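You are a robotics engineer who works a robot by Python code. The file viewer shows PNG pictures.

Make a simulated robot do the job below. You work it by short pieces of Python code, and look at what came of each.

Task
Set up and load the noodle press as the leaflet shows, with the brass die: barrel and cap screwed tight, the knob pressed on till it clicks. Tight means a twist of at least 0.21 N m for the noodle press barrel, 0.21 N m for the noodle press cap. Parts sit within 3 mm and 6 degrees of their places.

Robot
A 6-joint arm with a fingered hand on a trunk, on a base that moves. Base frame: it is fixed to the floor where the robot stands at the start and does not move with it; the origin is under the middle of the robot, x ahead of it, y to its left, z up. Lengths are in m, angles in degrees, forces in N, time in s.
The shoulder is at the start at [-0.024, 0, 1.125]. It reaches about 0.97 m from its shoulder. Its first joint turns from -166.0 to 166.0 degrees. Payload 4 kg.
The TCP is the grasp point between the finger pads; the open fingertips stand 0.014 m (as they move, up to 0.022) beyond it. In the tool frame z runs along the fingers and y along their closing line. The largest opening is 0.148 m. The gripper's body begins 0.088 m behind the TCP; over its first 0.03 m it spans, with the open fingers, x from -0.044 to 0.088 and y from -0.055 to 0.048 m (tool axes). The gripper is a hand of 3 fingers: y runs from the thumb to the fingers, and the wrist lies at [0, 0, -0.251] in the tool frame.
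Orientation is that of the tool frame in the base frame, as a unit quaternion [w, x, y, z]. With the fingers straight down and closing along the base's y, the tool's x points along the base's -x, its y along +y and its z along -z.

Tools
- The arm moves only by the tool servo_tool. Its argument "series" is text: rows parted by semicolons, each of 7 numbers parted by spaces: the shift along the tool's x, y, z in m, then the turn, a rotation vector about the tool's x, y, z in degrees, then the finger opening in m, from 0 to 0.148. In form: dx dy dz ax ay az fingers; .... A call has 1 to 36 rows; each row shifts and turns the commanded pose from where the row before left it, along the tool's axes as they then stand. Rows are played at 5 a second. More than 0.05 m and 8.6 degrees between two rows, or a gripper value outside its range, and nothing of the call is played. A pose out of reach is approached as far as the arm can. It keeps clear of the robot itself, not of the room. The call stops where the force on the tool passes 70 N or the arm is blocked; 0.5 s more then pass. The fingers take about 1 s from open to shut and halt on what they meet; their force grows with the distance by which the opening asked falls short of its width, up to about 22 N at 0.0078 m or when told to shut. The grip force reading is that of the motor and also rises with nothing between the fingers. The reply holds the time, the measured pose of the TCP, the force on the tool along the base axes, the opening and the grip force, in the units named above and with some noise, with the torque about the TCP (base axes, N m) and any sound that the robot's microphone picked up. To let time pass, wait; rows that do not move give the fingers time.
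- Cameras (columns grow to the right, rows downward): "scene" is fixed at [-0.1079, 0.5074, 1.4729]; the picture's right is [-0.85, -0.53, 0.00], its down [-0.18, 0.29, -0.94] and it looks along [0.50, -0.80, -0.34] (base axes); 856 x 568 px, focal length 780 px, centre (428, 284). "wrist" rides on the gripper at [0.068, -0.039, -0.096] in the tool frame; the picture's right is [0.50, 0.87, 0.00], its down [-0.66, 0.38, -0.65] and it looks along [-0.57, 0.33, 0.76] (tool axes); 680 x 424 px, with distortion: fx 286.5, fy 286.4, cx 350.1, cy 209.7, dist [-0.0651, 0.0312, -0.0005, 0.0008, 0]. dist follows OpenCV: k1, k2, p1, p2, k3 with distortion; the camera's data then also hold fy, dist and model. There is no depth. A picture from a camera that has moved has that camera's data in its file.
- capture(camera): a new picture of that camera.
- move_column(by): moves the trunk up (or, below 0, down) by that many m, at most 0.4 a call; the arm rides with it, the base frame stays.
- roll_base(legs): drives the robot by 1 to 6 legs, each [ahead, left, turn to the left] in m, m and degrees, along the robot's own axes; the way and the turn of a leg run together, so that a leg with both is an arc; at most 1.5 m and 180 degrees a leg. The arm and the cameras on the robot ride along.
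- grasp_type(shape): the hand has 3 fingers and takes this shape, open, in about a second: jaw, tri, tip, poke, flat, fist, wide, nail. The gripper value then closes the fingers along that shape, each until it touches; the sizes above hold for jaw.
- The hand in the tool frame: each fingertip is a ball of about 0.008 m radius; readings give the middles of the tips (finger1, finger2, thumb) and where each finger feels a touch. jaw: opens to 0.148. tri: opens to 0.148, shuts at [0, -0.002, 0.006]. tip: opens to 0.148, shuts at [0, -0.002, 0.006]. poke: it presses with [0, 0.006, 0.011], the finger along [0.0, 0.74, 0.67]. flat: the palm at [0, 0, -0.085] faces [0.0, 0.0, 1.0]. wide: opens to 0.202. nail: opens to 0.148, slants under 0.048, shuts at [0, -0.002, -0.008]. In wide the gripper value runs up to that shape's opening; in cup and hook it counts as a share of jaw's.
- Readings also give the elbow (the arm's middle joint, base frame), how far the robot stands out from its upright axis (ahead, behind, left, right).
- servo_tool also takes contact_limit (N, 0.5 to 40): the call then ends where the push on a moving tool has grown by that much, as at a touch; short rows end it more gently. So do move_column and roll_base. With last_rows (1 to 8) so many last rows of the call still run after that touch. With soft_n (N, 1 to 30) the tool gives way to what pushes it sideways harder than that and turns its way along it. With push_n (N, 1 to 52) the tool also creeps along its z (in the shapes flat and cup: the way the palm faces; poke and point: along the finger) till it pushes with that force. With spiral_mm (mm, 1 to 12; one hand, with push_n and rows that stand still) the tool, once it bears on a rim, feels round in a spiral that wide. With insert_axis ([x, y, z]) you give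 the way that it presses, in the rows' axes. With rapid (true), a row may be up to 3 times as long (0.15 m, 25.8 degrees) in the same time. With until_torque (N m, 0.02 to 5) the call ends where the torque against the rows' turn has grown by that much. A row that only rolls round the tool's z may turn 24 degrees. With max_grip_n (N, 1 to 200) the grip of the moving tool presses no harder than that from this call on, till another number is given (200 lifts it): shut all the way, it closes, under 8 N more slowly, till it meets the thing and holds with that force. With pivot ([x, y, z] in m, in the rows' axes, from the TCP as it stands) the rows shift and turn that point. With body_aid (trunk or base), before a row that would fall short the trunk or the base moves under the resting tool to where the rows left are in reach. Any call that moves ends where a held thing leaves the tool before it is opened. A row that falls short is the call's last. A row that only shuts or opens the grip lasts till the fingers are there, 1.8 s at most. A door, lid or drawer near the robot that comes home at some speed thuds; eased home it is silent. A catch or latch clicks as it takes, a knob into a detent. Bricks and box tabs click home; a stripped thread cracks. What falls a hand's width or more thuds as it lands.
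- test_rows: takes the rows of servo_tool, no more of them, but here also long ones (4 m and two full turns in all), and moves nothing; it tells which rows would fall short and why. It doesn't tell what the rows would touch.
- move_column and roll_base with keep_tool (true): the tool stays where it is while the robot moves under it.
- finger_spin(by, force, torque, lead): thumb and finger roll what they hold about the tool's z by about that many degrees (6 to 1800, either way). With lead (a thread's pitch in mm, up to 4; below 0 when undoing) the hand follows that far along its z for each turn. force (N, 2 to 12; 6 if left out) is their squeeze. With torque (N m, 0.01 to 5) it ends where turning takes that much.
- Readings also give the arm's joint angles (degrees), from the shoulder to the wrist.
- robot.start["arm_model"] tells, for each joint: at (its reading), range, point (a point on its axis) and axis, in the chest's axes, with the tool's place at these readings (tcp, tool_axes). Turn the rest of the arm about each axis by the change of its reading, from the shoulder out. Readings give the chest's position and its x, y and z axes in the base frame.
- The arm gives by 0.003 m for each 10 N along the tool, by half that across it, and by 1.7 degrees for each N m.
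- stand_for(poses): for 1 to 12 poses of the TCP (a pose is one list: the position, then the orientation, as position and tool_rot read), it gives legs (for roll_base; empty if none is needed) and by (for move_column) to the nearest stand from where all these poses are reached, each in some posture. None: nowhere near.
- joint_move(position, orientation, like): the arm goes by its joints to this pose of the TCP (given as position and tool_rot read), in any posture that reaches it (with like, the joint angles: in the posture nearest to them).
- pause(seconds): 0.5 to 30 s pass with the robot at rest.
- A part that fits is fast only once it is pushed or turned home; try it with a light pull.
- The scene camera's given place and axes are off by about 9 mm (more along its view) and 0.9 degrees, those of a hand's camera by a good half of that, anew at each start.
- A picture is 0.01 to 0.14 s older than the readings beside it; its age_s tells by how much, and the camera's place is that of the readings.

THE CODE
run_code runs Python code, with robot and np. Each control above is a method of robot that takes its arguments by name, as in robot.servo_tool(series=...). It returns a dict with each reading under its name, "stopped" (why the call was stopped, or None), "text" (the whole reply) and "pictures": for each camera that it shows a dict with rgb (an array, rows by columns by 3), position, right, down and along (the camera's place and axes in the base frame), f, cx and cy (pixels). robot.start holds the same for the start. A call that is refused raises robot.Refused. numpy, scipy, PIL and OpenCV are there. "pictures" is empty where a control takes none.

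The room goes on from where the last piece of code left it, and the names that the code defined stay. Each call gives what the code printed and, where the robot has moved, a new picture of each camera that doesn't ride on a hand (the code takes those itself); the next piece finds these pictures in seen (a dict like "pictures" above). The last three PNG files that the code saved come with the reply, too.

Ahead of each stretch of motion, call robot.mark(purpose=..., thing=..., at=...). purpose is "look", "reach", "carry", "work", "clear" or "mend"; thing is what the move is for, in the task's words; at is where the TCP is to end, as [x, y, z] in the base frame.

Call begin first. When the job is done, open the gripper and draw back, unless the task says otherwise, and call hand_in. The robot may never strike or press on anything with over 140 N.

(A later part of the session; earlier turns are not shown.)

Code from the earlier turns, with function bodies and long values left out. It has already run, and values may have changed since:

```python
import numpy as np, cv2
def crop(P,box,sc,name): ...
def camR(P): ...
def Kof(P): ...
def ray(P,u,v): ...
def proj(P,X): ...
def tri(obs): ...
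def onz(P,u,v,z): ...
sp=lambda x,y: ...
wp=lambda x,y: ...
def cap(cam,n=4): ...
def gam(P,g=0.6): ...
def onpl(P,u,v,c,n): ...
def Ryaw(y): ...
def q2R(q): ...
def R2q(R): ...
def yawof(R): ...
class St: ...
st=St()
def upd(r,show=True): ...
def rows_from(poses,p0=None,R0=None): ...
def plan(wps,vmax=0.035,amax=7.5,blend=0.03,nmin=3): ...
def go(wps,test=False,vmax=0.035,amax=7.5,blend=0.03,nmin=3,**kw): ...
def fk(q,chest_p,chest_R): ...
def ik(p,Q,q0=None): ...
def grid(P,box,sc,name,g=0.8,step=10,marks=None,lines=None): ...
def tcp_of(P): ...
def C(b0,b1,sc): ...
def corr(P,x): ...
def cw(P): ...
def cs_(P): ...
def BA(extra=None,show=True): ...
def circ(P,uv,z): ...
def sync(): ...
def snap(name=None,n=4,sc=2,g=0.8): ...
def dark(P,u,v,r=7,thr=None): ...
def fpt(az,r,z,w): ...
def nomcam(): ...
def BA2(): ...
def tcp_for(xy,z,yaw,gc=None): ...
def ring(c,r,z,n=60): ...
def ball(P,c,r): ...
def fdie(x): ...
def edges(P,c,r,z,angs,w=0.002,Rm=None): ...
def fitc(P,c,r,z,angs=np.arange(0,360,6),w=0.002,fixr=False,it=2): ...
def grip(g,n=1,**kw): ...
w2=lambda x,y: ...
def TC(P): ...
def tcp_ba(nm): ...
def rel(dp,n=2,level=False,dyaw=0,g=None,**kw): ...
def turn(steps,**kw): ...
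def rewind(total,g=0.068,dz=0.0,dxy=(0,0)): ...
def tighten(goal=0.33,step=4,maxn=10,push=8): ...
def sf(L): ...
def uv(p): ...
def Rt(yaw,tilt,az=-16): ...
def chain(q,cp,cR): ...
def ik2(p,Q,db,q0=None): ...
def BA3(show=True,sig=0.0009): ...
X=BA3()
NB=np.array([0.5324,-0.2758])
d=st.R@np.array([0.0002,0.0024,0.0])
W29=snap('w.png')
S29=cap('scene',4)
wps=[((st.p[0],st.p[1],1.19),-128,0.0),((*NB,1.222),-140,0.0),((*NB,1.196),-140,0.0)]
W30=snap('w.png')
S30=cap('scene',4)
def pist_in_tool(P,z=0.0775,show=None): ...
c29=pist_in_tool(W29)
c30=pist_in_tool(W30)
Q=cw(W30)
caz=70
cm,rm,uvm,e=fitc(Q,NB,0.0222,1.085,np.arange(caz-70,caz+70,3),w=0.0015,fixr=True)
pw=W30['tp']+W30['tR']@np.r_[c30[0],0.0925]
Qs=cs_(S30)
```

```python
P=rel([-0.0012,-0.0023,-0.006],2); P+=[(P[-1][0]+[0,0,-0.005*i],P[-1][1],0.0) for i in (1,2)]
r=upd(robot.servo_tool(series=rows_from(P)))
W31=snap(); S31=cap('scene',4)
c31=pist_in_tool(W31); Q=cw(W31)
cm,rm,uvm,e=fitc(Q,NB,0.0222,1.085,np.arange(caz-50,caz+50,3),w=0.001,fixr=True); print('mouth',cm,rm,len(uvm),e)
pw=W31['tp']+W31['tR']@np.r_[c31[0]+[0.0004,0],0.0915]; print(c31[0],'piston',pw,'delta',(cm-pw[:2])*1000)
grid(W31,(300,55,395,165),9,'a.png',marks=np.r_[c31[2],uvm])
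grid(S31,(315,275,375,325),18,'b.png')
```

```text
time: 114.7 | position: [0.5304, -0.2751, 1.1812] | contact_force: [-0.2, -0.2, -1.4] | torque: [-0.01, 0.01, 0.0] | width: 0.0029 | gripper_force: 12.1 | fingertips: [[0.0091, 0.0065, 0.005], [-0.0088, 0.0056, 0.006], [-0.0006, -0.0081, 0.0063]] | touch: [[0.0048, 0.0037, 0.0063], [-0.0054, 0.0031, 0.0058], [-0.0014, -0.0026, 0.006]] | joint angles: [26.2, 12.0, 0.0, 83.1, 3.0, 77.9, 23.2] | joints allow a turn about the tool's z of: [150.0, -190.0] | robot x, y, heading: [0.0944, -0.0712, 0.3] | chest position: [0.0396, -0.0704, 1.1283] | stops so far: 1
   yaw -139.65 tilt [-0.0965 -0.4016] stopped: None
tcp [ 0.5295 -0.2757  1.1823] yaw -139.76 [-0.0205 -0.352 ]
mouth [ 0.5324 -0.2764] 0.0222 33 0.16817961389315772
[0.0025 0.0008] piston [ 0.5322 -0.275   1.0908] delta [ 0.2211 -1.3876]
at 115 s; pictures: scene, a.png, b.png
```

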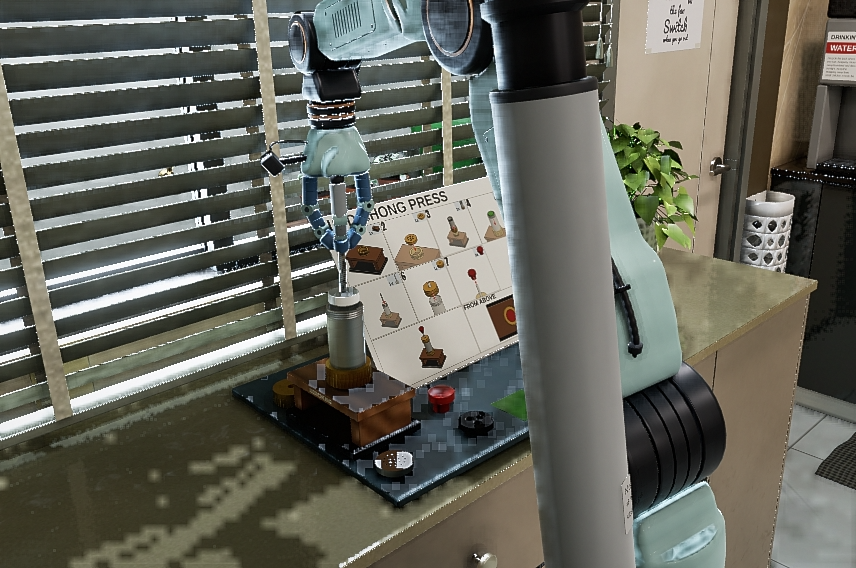

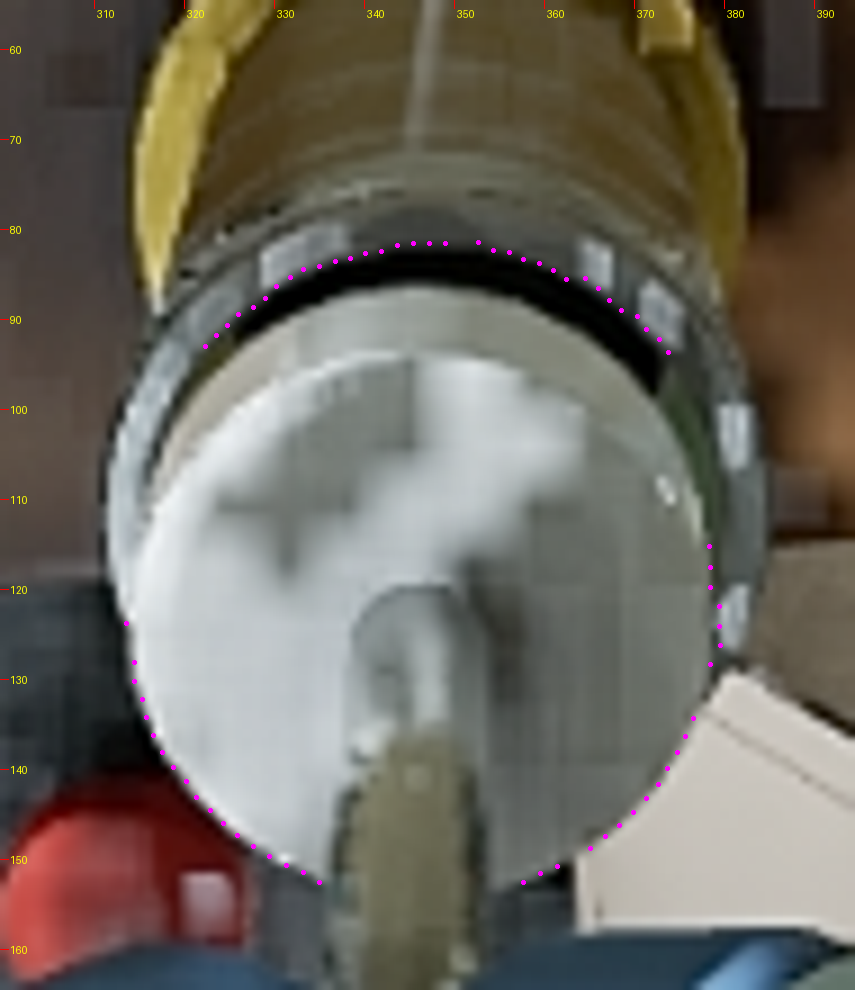

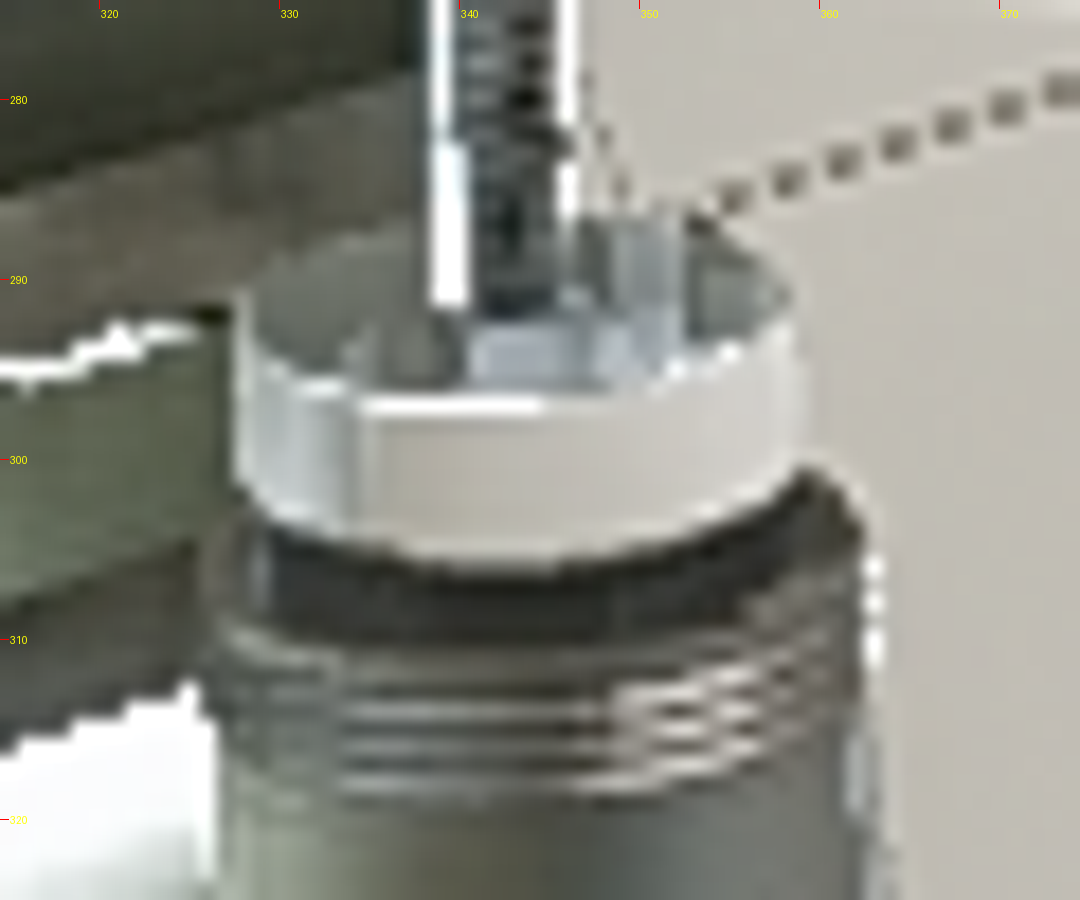

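```python
P=rel([0.0002,-0.0013,-0.002],1); P+=[(P[-1][0]+[0,0,-0.005*i],P[-1][1],0.0) for i in range(1,11)]
r=upd(robot.servo_tool(series=rows_from(P),contact_limit=2.5))
W32=snap('w.png'); S32=cap('scene',4)
crop(gam(S32),(280,200,410,400),5,'s.png')
```

```text
time: 117.5 | position: [0.5293, -0.2769, 1.1365] | contact_force: [-0.6, 0.5, 1.6] | torque: [-0.01, -0.01, 0.02] | width: 0.0023 | gripper_force: 11.9 | fingertips: [[0.0091, 0.0065, 0.005], [-0.0088, 0.0056, 0.006], [-0.0006, -0.0081, 0.0063]] | touch: [[0.0048, 0.0034, 0.0056], [-0.0053, 0.0038, 0.0053], [-0.0012, -0.003, 0.0059]] | joint angles: [26.1, 13.3, 0.0, 88.9, 3.1, 70.9, 22.9] | joints allow a turn about the tool's z of: [150.0, -190.0] | robot x, y, heading: [0.0944, -0.0713, 0.3] | chest position: [0.0395, -0.0703, 1.1283] | stops so far: 1 | stopped in row 11: the force on the tool changed by as much as was asked; the commanded pose now lies on the row's line, as far along as the tool got
   yaw -139.65 tilt [-0.0965 -0.4016] stopped: stopped in row 11: the force on the tool changed by as much as was asked; the commanded pose now lies on the row's line, as far along as the tool got
tcp [ 0.5293 -0.278   1.1358] yaw -139.67 [ 0.0853 -0.4558]
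at 118 s; pictures: scene, w.png, s.png
```

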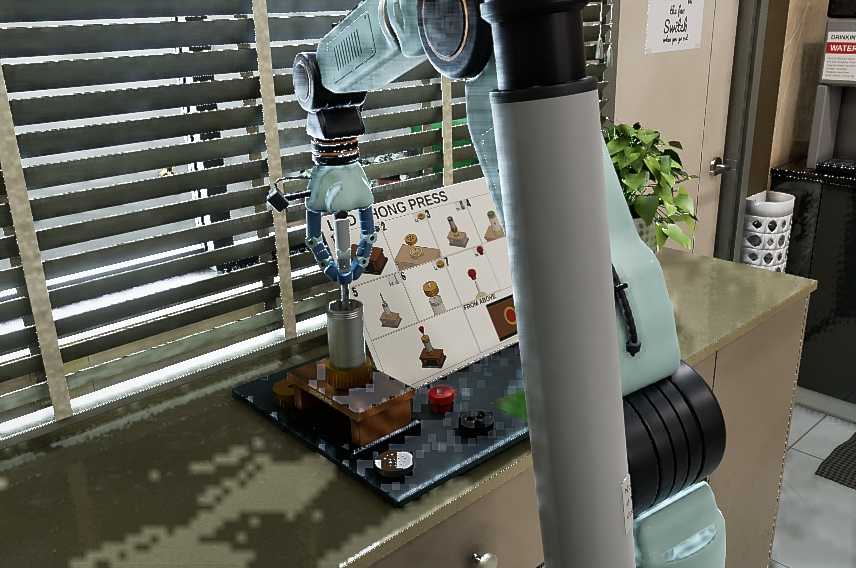

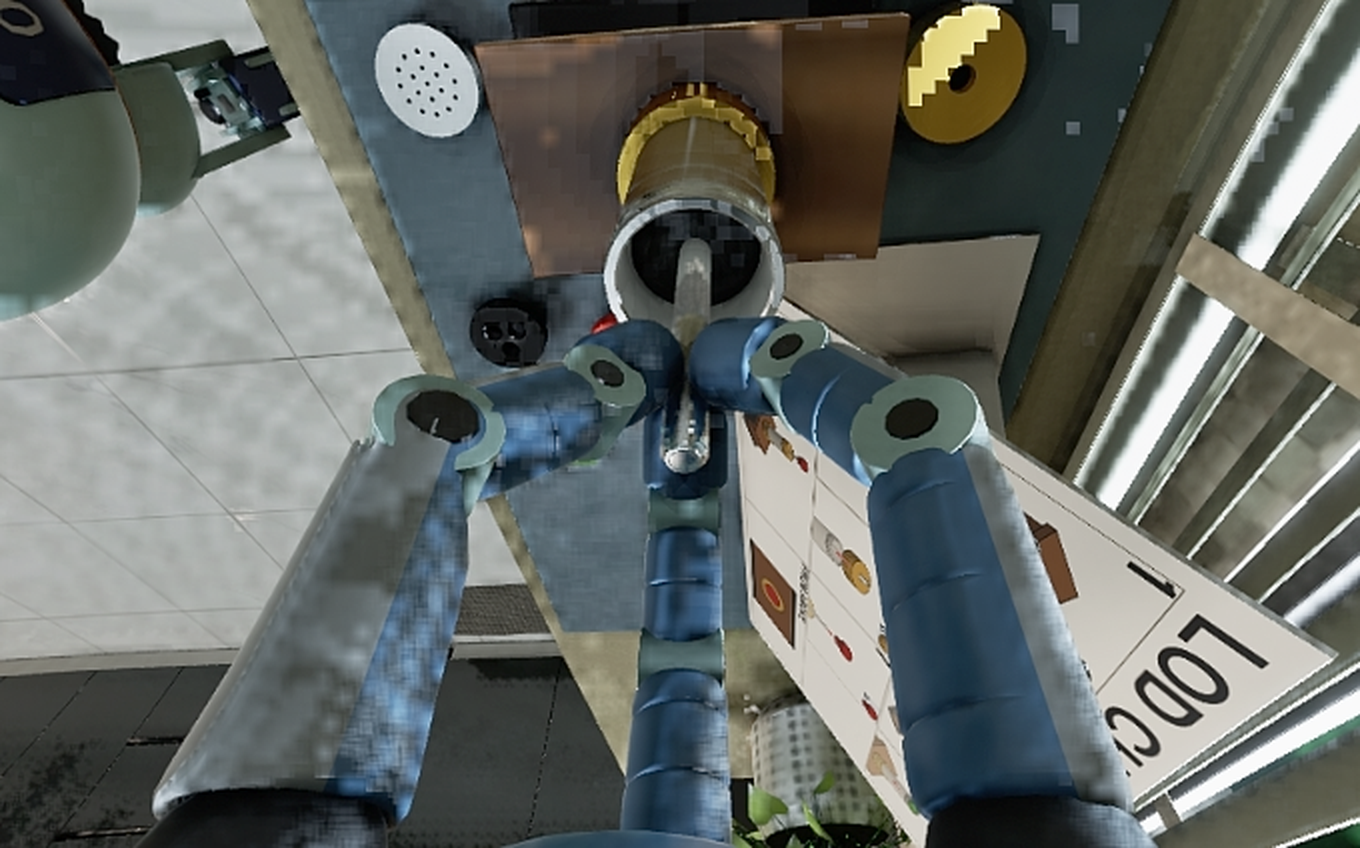

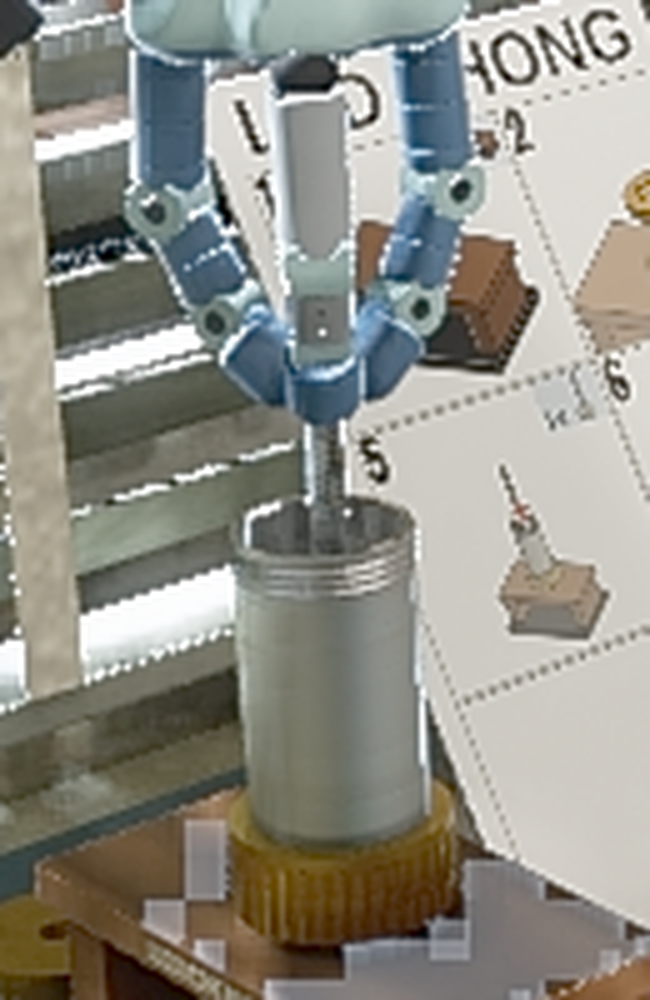

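```python
robot.mark(purpose='clear',thing='plunger',at=[0.53,-0.277,1.19])
st.g=0.03
CP=X['cap'][:2]+[0.0003,0.0006]
P=[(st.p.copy(),st.R.copy(),0.03)]+plan([((st.p[0]+0.001,st.p[1],1.185),-143,0.036)],vmax=0.025)
r=upd(robot.servo_tool(series=rows_from(P))); st.g=0.036; st.yaw=-143
W33=snap('a.png'); S33=cap('scene',4)
robot.mark(purpose='reach',thing='noodle press cap',at=[0.6625,-0.2953,0.917])
wps=[((0.652,-0.288,1.19),-160,0.06),((*CP,1.09),-160,0.072),((*CP,0.995),-160,0.072)]
go(wps,test=True,vmax=0.03,blend=0.025)
r=go(wps,vmax=0.03,blend=0.025)
W34=snap('w.png'); S34=cap('scene',4)
crop(gam(S34),(230,200,410,430),4.5,'s.png')
```

```text
time: 119.7 | position: [0.5308, -0.2784, 1.1857] | contact_force: [-0.3, -0.1, 0.2] | torque: [0.0, -0.04, 0.01] | width: 0.0353 | gripper_force: 0.1 | fingertips: [[0.0221, 0.0124, 0.0061], [-0.0217, 0.0139, 0.006], [-0.0004, -0.0248, 0.0059]] | joint angles: [26.8, 12.3, 0.0, 82.2, 3.6, 78.7, 25.8] | joints allow a turn about the tool's z of: [140.0, -190.0] | robot x, y, heading: [0.0944, -0.0712, 0.3] | chest position: [0.0395, -0.0704, 1.1283] | stops so far: 1
   yaw -142.91 tilt [0. 0.] stopped: None
tcp [ 0.5305 -0.2783  1.185 ] yaw -142.98 [0.0653 0.1699]
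13 every row is in reach
fingertips at the last pose, as now bent (base frame): [[0.687, -0.3, 0.989], [0.646, -0.315, 0.989], [0.654, -0.271, 0.989]]
time: 122.7 | position: [0.6632, -0.2941, 0.9962] | contact_force: [-0.3, -0.5, 0.0] | torque: [0.01, -0.03, -0.02] | width: 0.0715 | gripper_force: 0.0 | fingertips: [[0.0377, 0.0217, 0.0059], [-0.0385, 0.0219, 0.0057], [-0.0001, -0.0444, 0.0064]] | joint angles: [21.7, 40.8, 0.0, 65.5, 3.4, 66.9, 47.4] | joints allow a turn about the tool's z of: [120.0, -220.0] | robot x, y, heading: [0.0944, -0.0712, 0.3] | chest position: [0.0396, -0.0704, 1.1283] | stops so far: 1
   yaw -160.08 tilt [-0.1525  0.2059] stopped: None
tcp [ 0.6626 -0.2954  0.994 ] yaw -160.16 [-0.1355  0.4144]
at 123 s; pictures: scene, a.png, w.png, s.png
```

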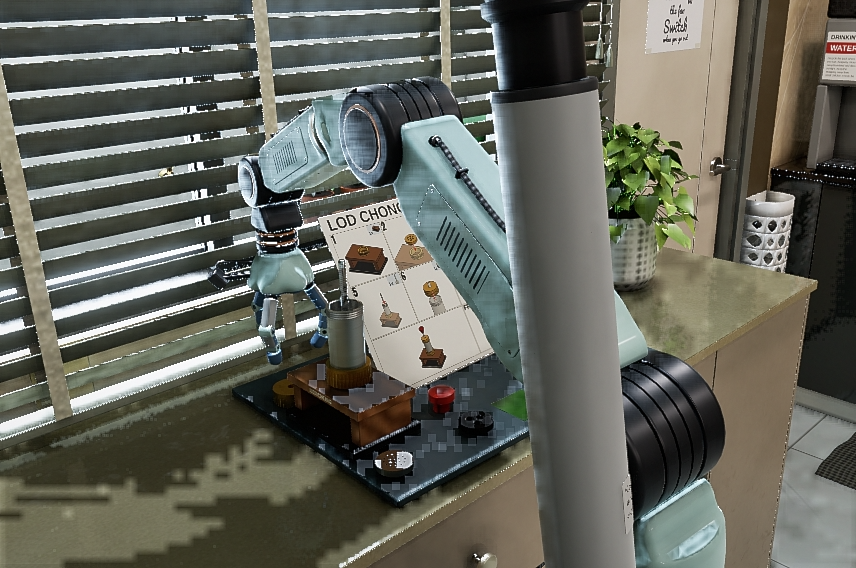

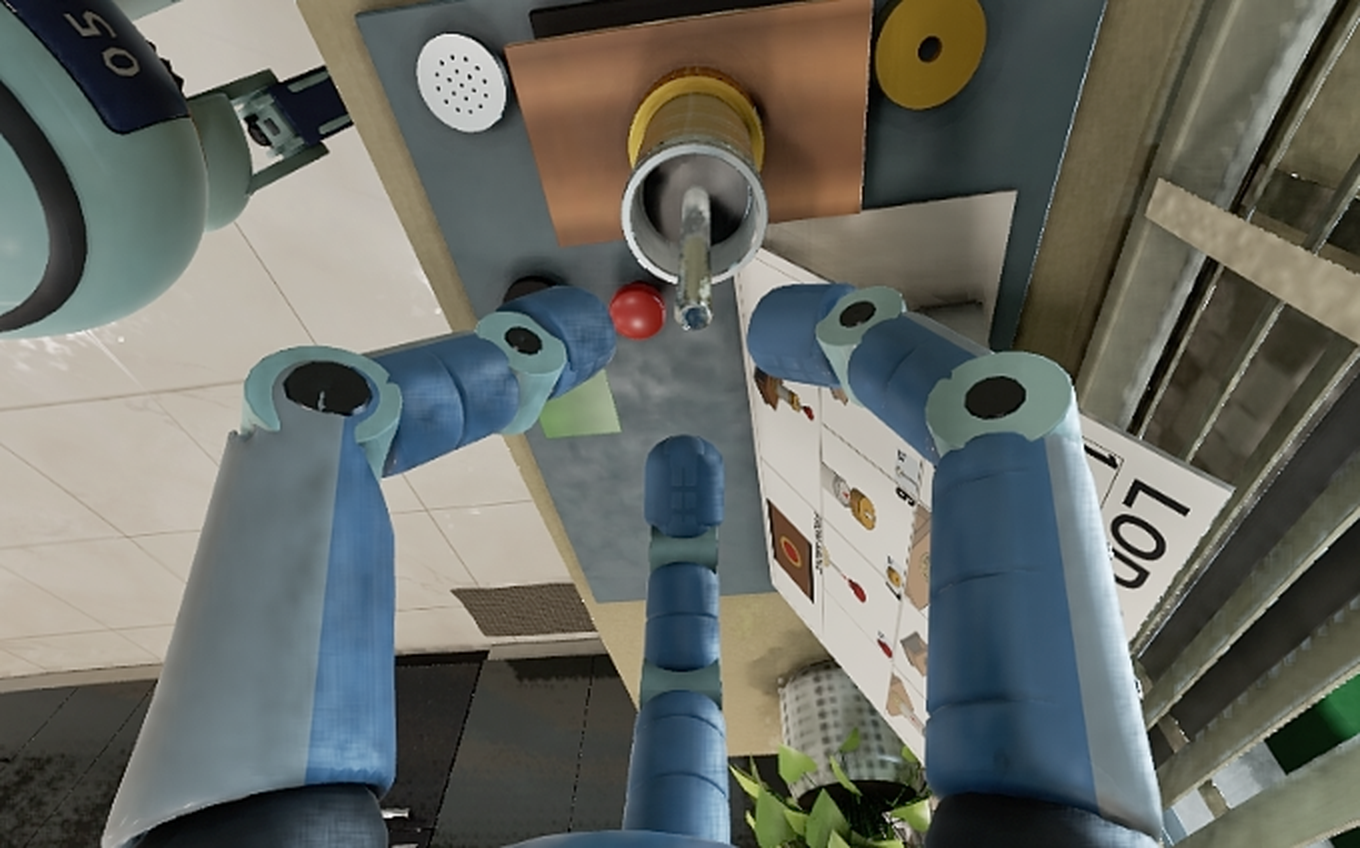

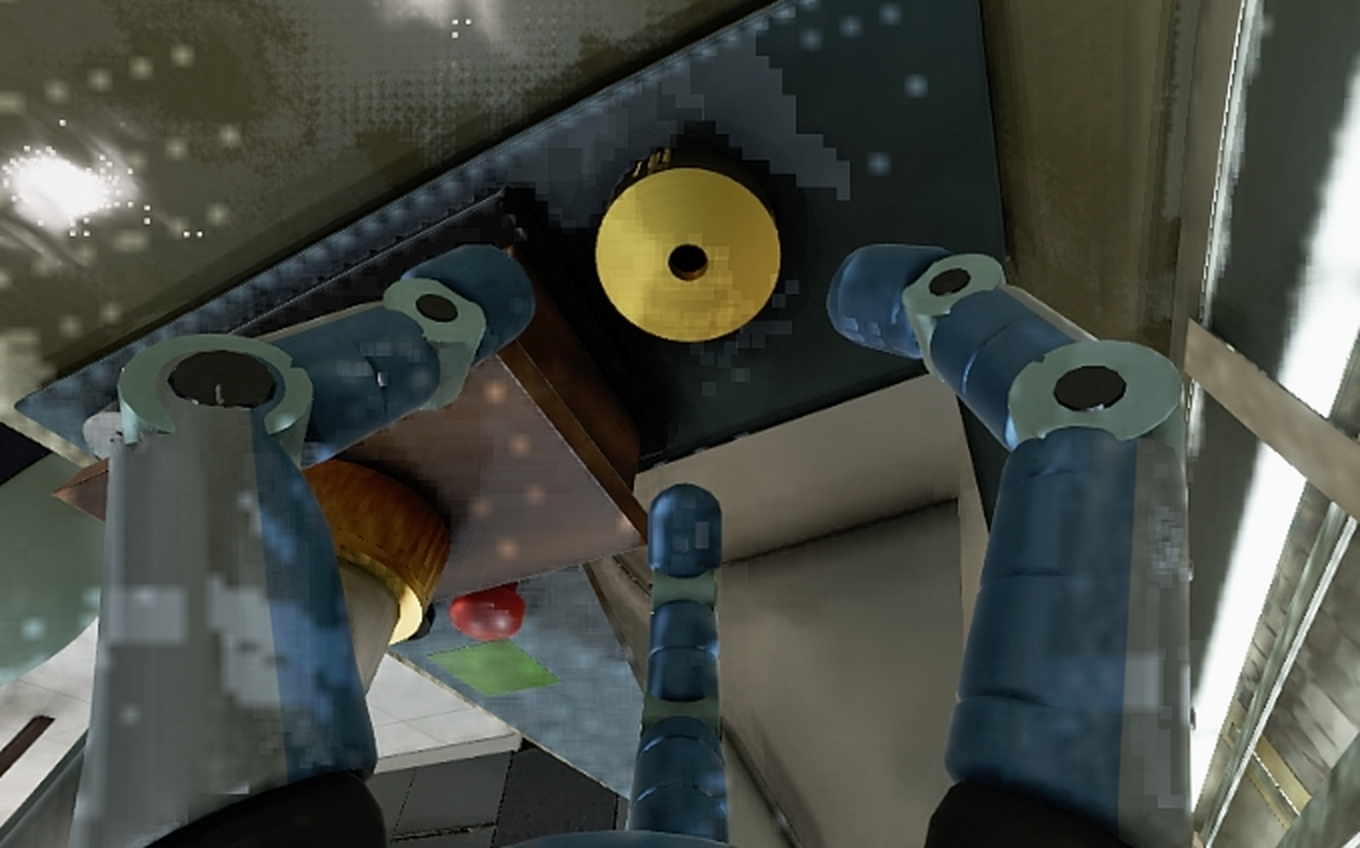

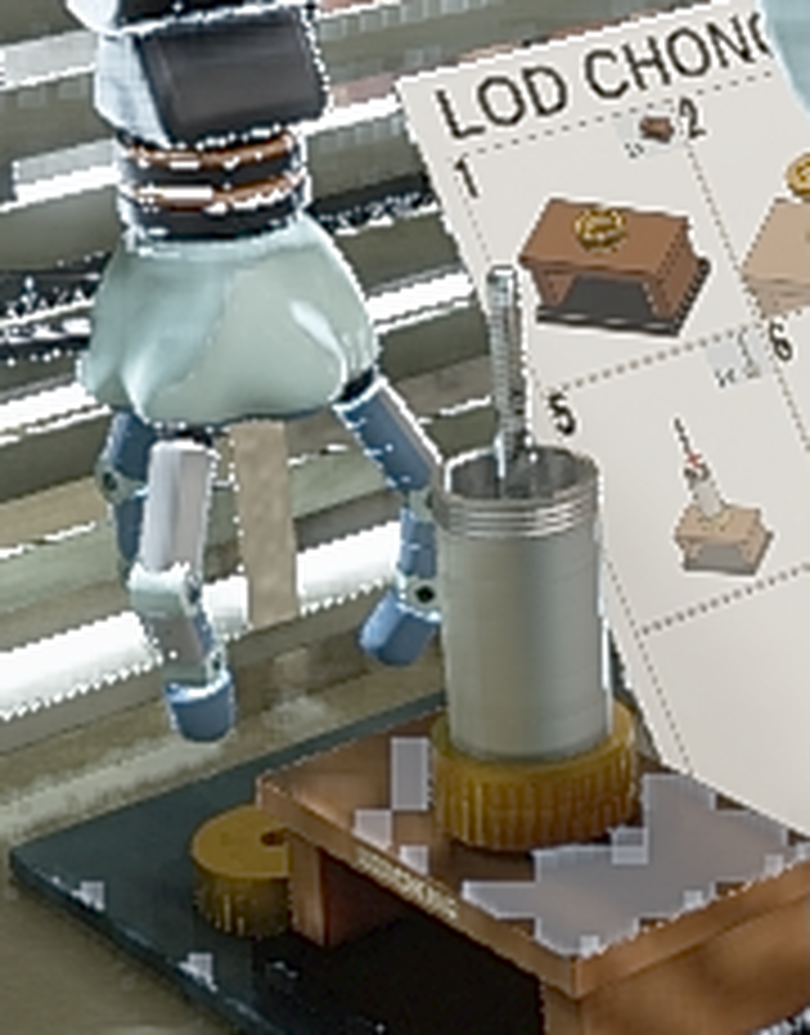

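```python
Q=cw(W34)
for z in (0.917,0.919,0.921):
    c,r_,uv_,e=fitc(Q,CP,0.0298,z,w=0.002); print('cap',z,c,r_,len(uv_),round(e,2))
c,r_,uv_,e=fitc(Q,CP,0.0298,0.919,w=0.002); CPm=c
ch_,rh,uvh,e=fitc(Q,c,0.006,0.919,w=0.0015); print('hole',ch_,rh,len(uvh))
print('stand edge',[uv(onz(Q,*w2(*q),0.969))-uv([*c,0.969]) for q in [(500,355),(645,543)]], 'plate corner',uv(onz(Q,*w2(505,189),0.903))-uv([*c,0.9]))
print('tcp-cap',uv(st.p)-uv([*c,0.919]))
Q3=cw(W33); cm,rm,uvm,e=fitc(Q3,NB,0.0222,1.085,np.arange(67-100,67+100,4),w=0.0015); print('mouth',cm,rm,len(uvm))
print('stem top',tri([(Q3,*w2(694,317)),(cs_(S34),230+501/4.5-.5,200+270/4.5-.5)]),onz(Q3,*w2(694,317),1.150))
grid(W34,(200,60,440,290),5,'a.png',marks=np.r_[uv_,uvh],g=0.55)
```

```text
cap 0.917 [ 0.6613 -0.2965] 0.029771866445295767 60 0.07
cap 0.919 [ 0.662  -0.2958] 0.029430327370572374 60 0.07
cap 0.921 [ 0.6626 -0.2951] 0.029089000761328355 60 0.07
hole [ 0.662  -0.2958] 0.006354814331241128 60
stand edge [array([-0.0438,  0.0174,  0.    ]), array([-0.0453, -0.0661,  0.    ])] plate corner [-0.047   0.0412  0.003 ]
tcp-cap [0.0006 0.0006 0.075 ]
mouth [ 0.5338 -0.2761] 0.022694429334761335 46
stem top (array([ 0.5334, -0.2777,  1.1489]), [0.0003, 0.0003]) [ 0.5339 -0.2768  1.15  ]
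at 123 s; pictures: a.png
```

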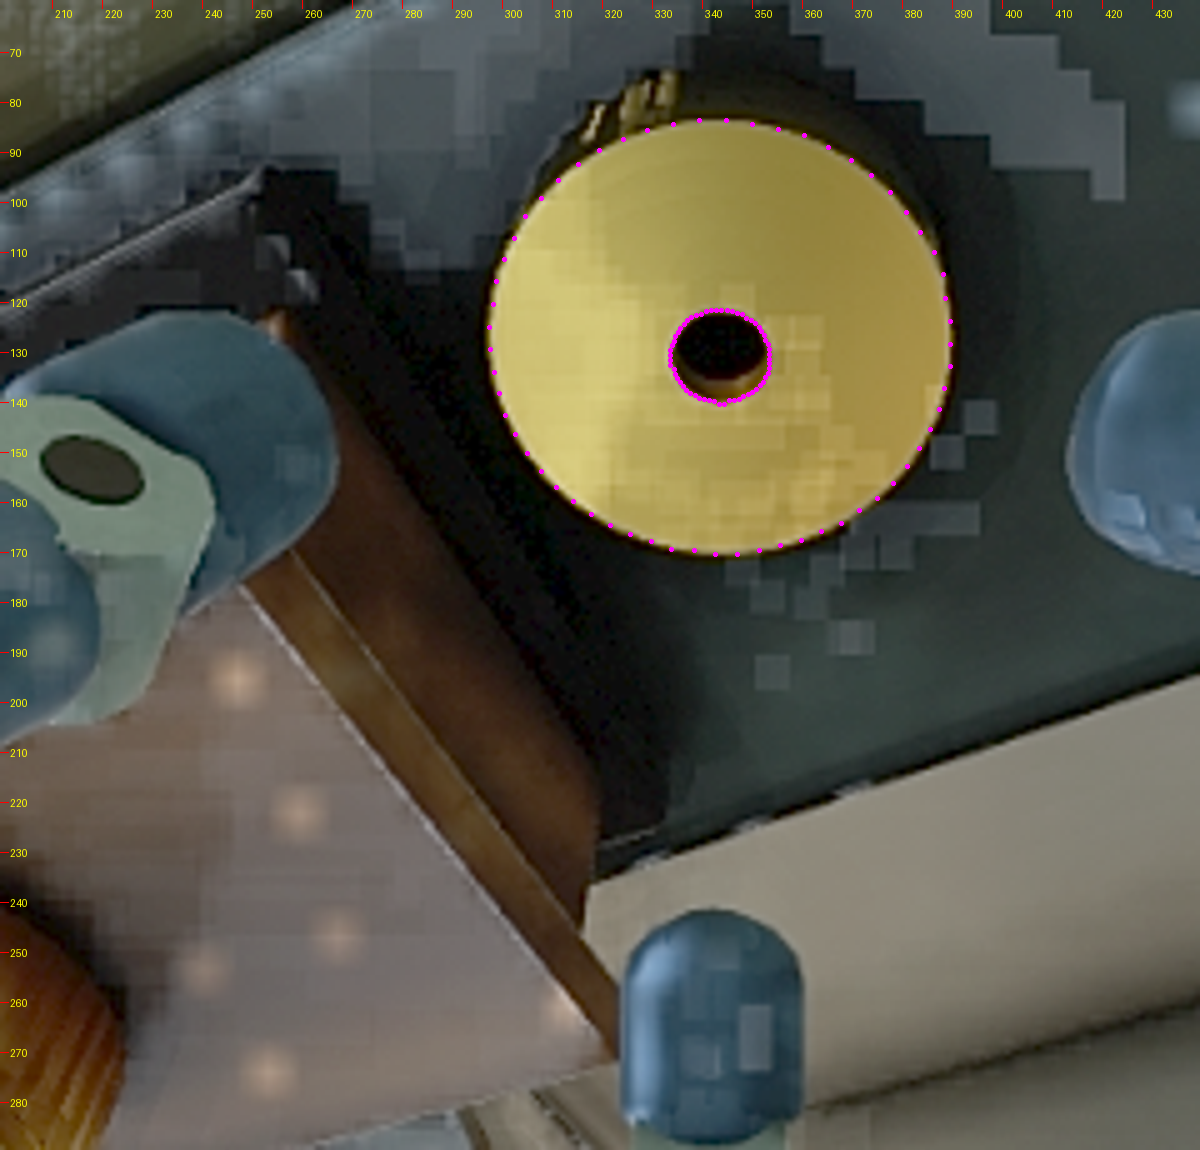

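```python
r=go([((st.p[0]-0.0002,st.p[1]-0.0002,st.p[2]-0.0775),-160.1,0.072)],vmax=0.02,contact_limit=5)
W35=snap('w.png'); S35=cap('scene',4)
T35=TC(W35); c,r_,uv_,e=fitc(T35,[0,0],0.0295,st.p[2]-0.919,w=0.002); print('cap in tool',c,r_,len(uv_),e)
crop(gam(S35),(230,250,410,430),5,'s.png')
```

```text
time: 126.2 | position: [0.6628, -0.2944, 0.917] | contact_force: [0.6, -0.7, 1.0] | torque: [0.0, -0.01, 0.01] | width: 0.0715 | gripper_force: 0.1 | fingertips: [[0.0377, 0.0217, 0.0059], [-0.0385, 0.0219, 0.0057], [-0.0001, -0.0444, 0.0064]] | joint angles: [21.3, 45.5, 0.0, 70.0, 3.3, 57.3, 47.4] | joints allow a turn about the tool's z of: [120.0, -220.0] | robot x, y, heading: [0.0944, -0.0712, 0.3] | chest position: [0.0396, -0.0704, 1.1283] | stops so far: 1
   yaw -160.19 tilt [ 0.1326 -0.0932] stopped: None
tcp [ 0.6612 -0.2949  0.9178] yaw -160.18 [0.1634 0.0259]
cap in tool [-0.0001  0.0008] 0.029891646334847772 59 0.05336366682788529
at 126 s; pictures: scene, w.png, s.png
```

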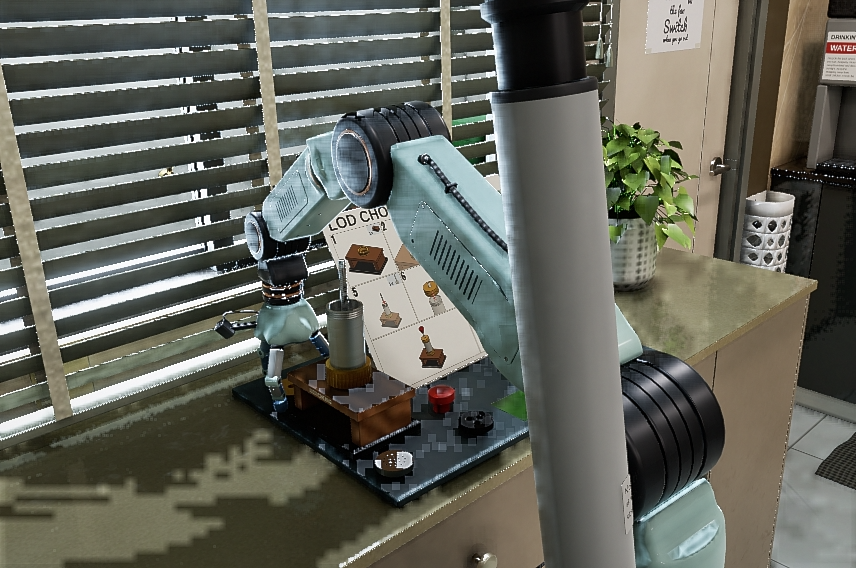

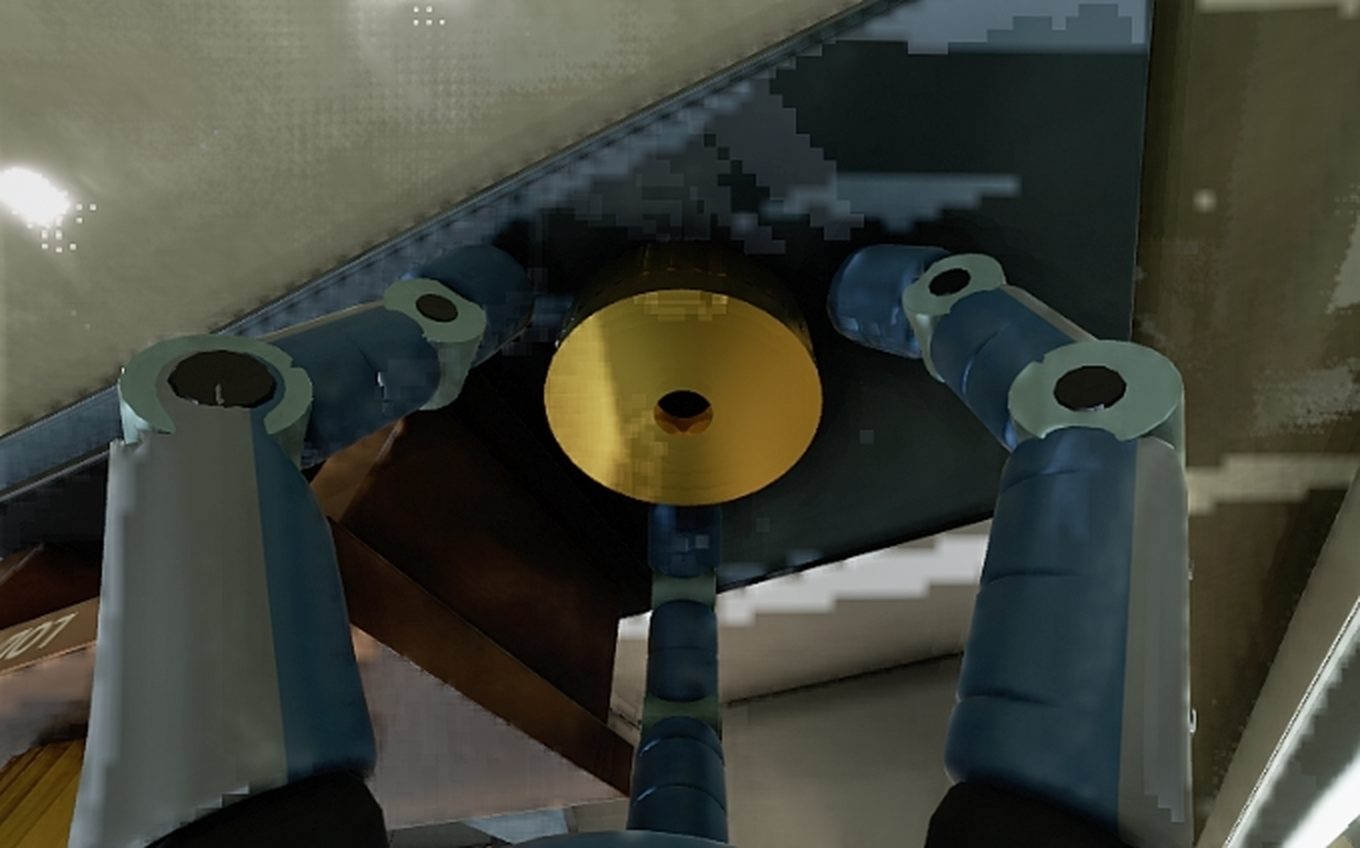

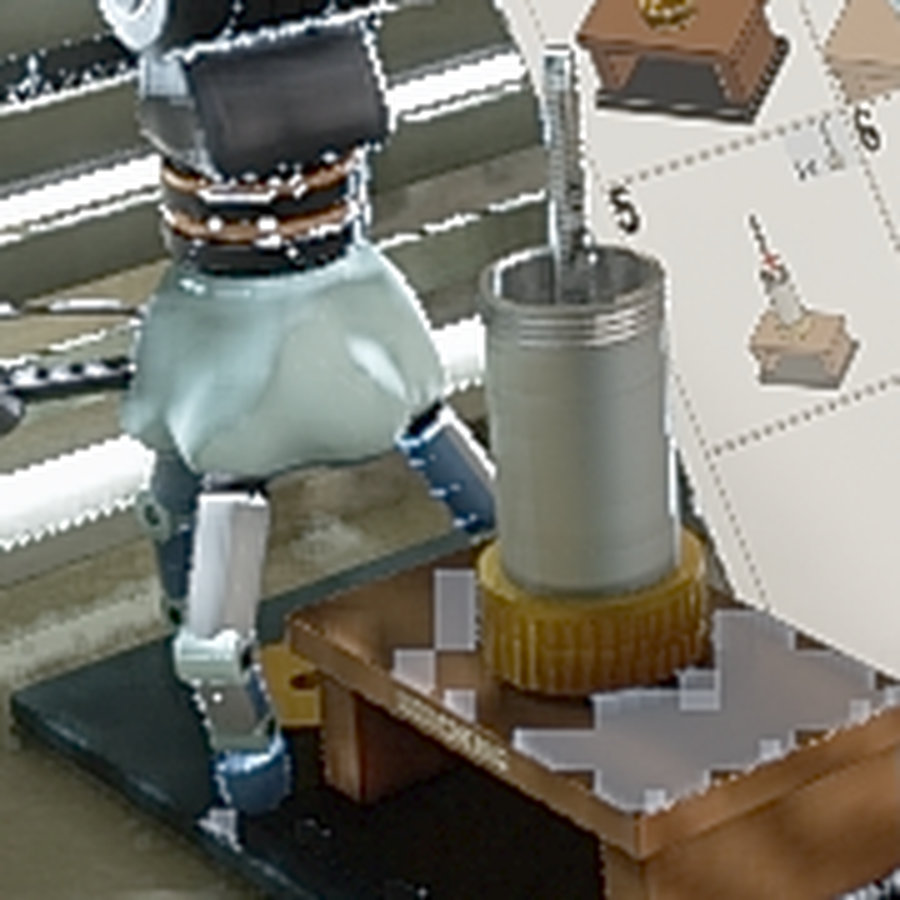

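```python
r=grip(0.045,2,max_grip_n=16)
W36=snap()
robot.mark(purpose='carry',thing='noodle press cap',at=[0.533,-0.276,1.10])
SP=np.array([0.5332,-0.2766])
wps=[((st.p[0]+0.001,st.p[1],1.01),-160,0.045),((0.65,-0.283,1.17),-70,0.045),((0.59,-0.278,1.205),-10,0.045),((*SP,1.21),40,0.045),((*SP,1.187),47,0.045)]
go(wps,test=True,vmax=0.026,amax=8.0,blend=0.02)
r=go(wps,vmax=0.026,amax=8.0,blend=0.02)
W37=snap('w.png'); S37=cap('scene',4)
crop(gam(S37),(280,170,410,350),5,'s.png')
```

```text
time: 127.2 | position: [0.6627, -0.2943, 0.9165] | contact_force: [-0.2, 0.3, 0.1] | mean force: [0.19, 0.01, -0.07] | torque: [0.02, 0.0, -0.04] | width: 0.0548 | gripper_force: 15.7 | fingertips: [[0.0297, 0.0169, 0.0046], [-0.0298, 0.017, 0.0041], [0.0004, -0.0343, 0.005]] | touch: [[0.0262, 0.015, 0.0054], [-0.0248, 0.015, 0.0045], [0.0004, -0.0291, 0.0053]] | joint angles: [21.3, 45.6, 0.0, 70.0, 3.3, 57.3, 47.4] | joints allow a turn about the tool's z of: [120.0, -220.0] | robot x, y, heading: [0.0944, -0.0712, 0.3] | chest position: [0.0397, -0.0704, 1.1283] | stops so far: 1
   yaw -160.19 tilt [0.1129 0.0197] stopped: None
tcp [ 0.6611 -0.2948  0.9173] yaw -160.18 [0.1389 0.0375]
32 every row is in reach
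fingertips at the last pose, as now bent (base frame): [[0.502, -0.286, 1.183], [0.543, -0.242, 1.183], [0.56, -0.299, 1.183]]
time: 134.0 | position: [0.5356, -0.2759, 1.1882] | contact_force: [-0.1, -1.1, -1.7] | torque: [-0.03, 0.01, 0.01] | width: 0.0547 | gripper_force: 16.4 | fingertips: [[0.0297, 0.0169, 0.0046], [-0.0298, 0.017, 0.0041], [0.0004, -0.0343, 0.005]] | touch: [[0.0257, 0.0155, 0.0042], [-0.025, 0.0147, 0.0044], [0.0006, -0.0287, 0.0048]] | joint angles: [26.0, 12.8, 0.0, 81.0, 2.8, 79.3, -163.1] | joints allow a turn about the tool's z of: [330.0, 0.0] | robot x, y, heading: [0.0944, -0.0712, 0.3] | chest position: [0.0397, -0.0704, 1.1283] | stops so far: 1
   yaw 46.77 tilt [-0.2842 -0.4974] stopped: None
tcp [ 0.534  -0.2761  1.1866] yaw 46.77 [-0.2364 -0.5552]
at 134 s; pictures: scene, w.png, s.png
```

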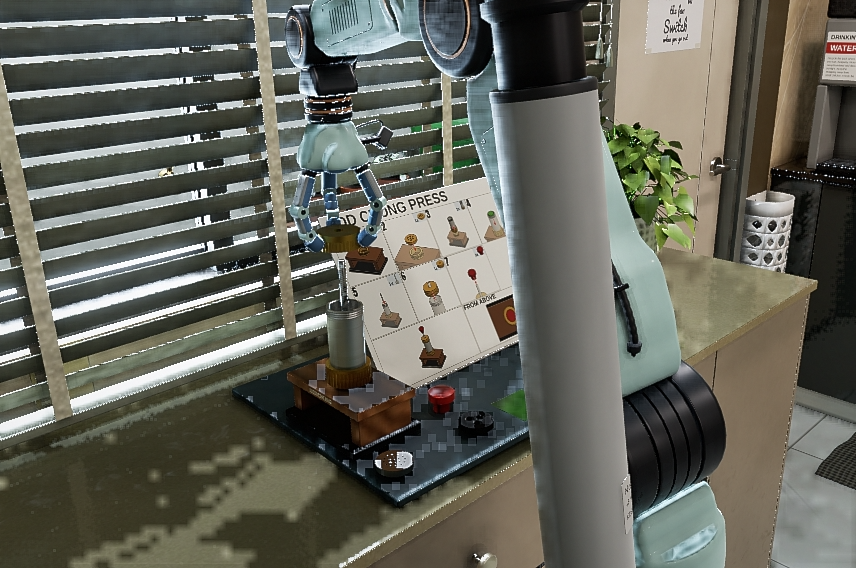

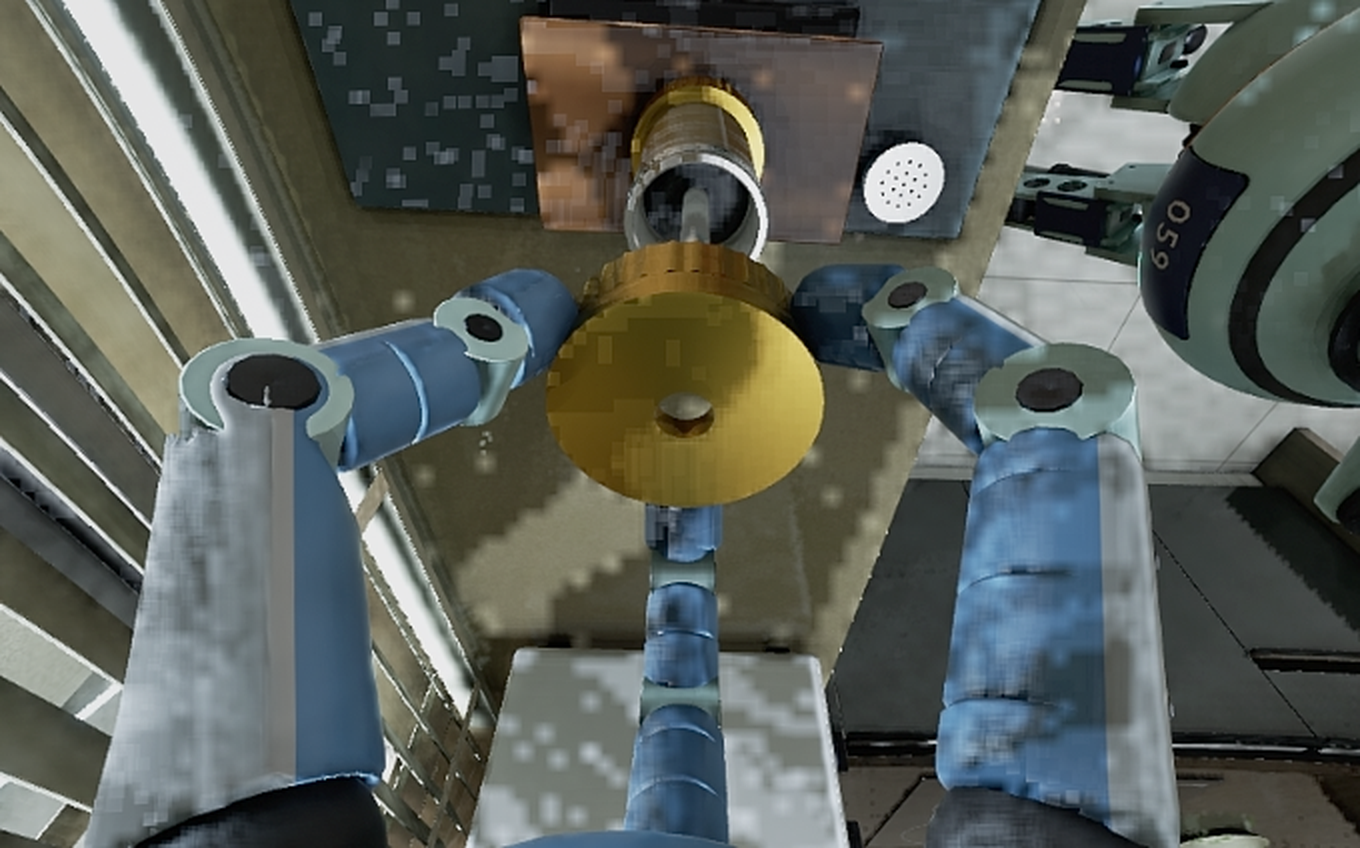

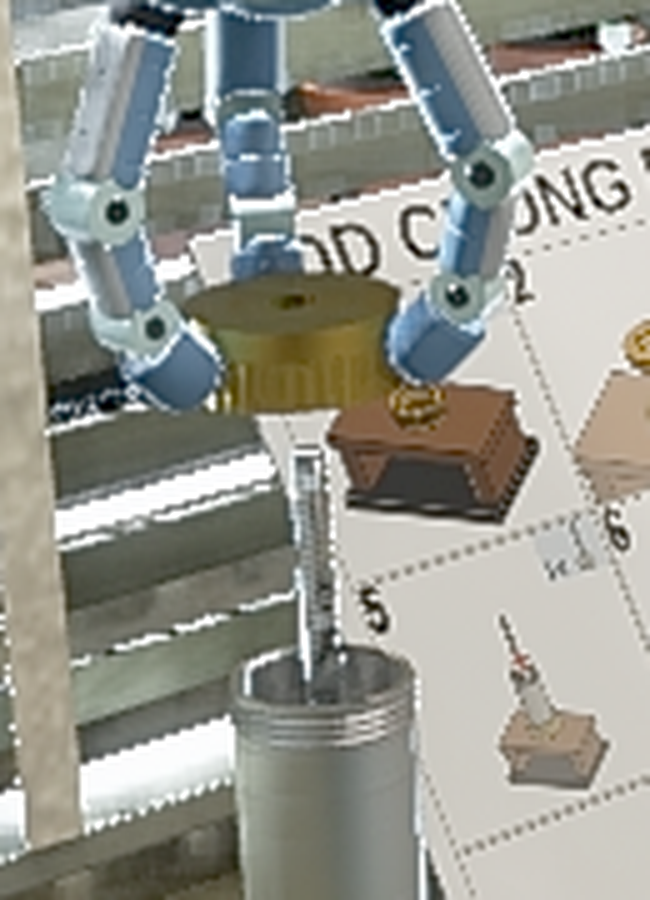

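```python
def cap_in_tool(P,z=-0.0008): return fitc(TC(P),[0,0.001],0.0297,z,np.arange(0,360,5),w=0.0015)
c,r_,uvc,e=cap_in_tool(W37); print('cap',c,r_,len(uvc),e)
Q=cw(W37); caz=257
cm,rm,uvm,e=fitc(Q,NB,0.0224,1.085,np.arange(caz-110,caz+110,3),w=0.0015); print('mouth',cm,rm,len(uvm),e)
hw=W37['tp']+W37['tR']@np.r_[c,0.002]; print('hole',hw,'delta to mouth',(cm-hw[:2])*1000)
Qs=cs_(S37)
def sray(u,v,ref):  # offset along the scene's right, at the depth of ref
    o,r_=ray(Qs,u,v); n_=np.array([Qs['along'][0],Qs['along'][1],0]); p=o+r_*((np.r_[ref,0]-o*[1,1,0])@n_)/(r_@n_); return round(float((p[:2]-ref)@Qs['right'][:2]*1000),2),round(float(p[2]),4)
grid(S37,(310,215,375,325),9.5,'b.png',lines=[proj(Qs,ring(cm,0.0252,1.085)),proj(Qs,ring(hw,0.0297,hw[2]+0.0028)),proj(Qs,ring(hw,0.0064,hw[2]+0.0028)),proj(Qs,ring(cm,0.005,1.149))])
grid(W37,(300,50,400,140),10,'a.png',marks=uvm,lines=[proj(Q,[[*cm,z] for z in (1.059,1.15)]),proj(Q,ring(cm,0.005,1.059))])
print(dark(S37,338.2,229.6,4),sray(*dark(S37,338.2,229.6,4),NB),sray(341.1,260,NB),sray(344.1,304.6,NB))
```

```text
cap [-0.0006  0.0014] 0.030162714345478795 64 0.07625887054252961
mouth [ 0.5313 -0.2762] 0.022572571981848907 62 0.1987858776121929
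hole [ 0.5334 -0.2747  1.1846] delta to mouth [-2.1298 -1.556 ]
(np.float64(337.96474795640324), np.float64(229.8268051771117)) (-0.41, 1.1911) (1.0, 1.149) (0.91, 1.0847)
at 134 s; pictures: b.png, a.png
```

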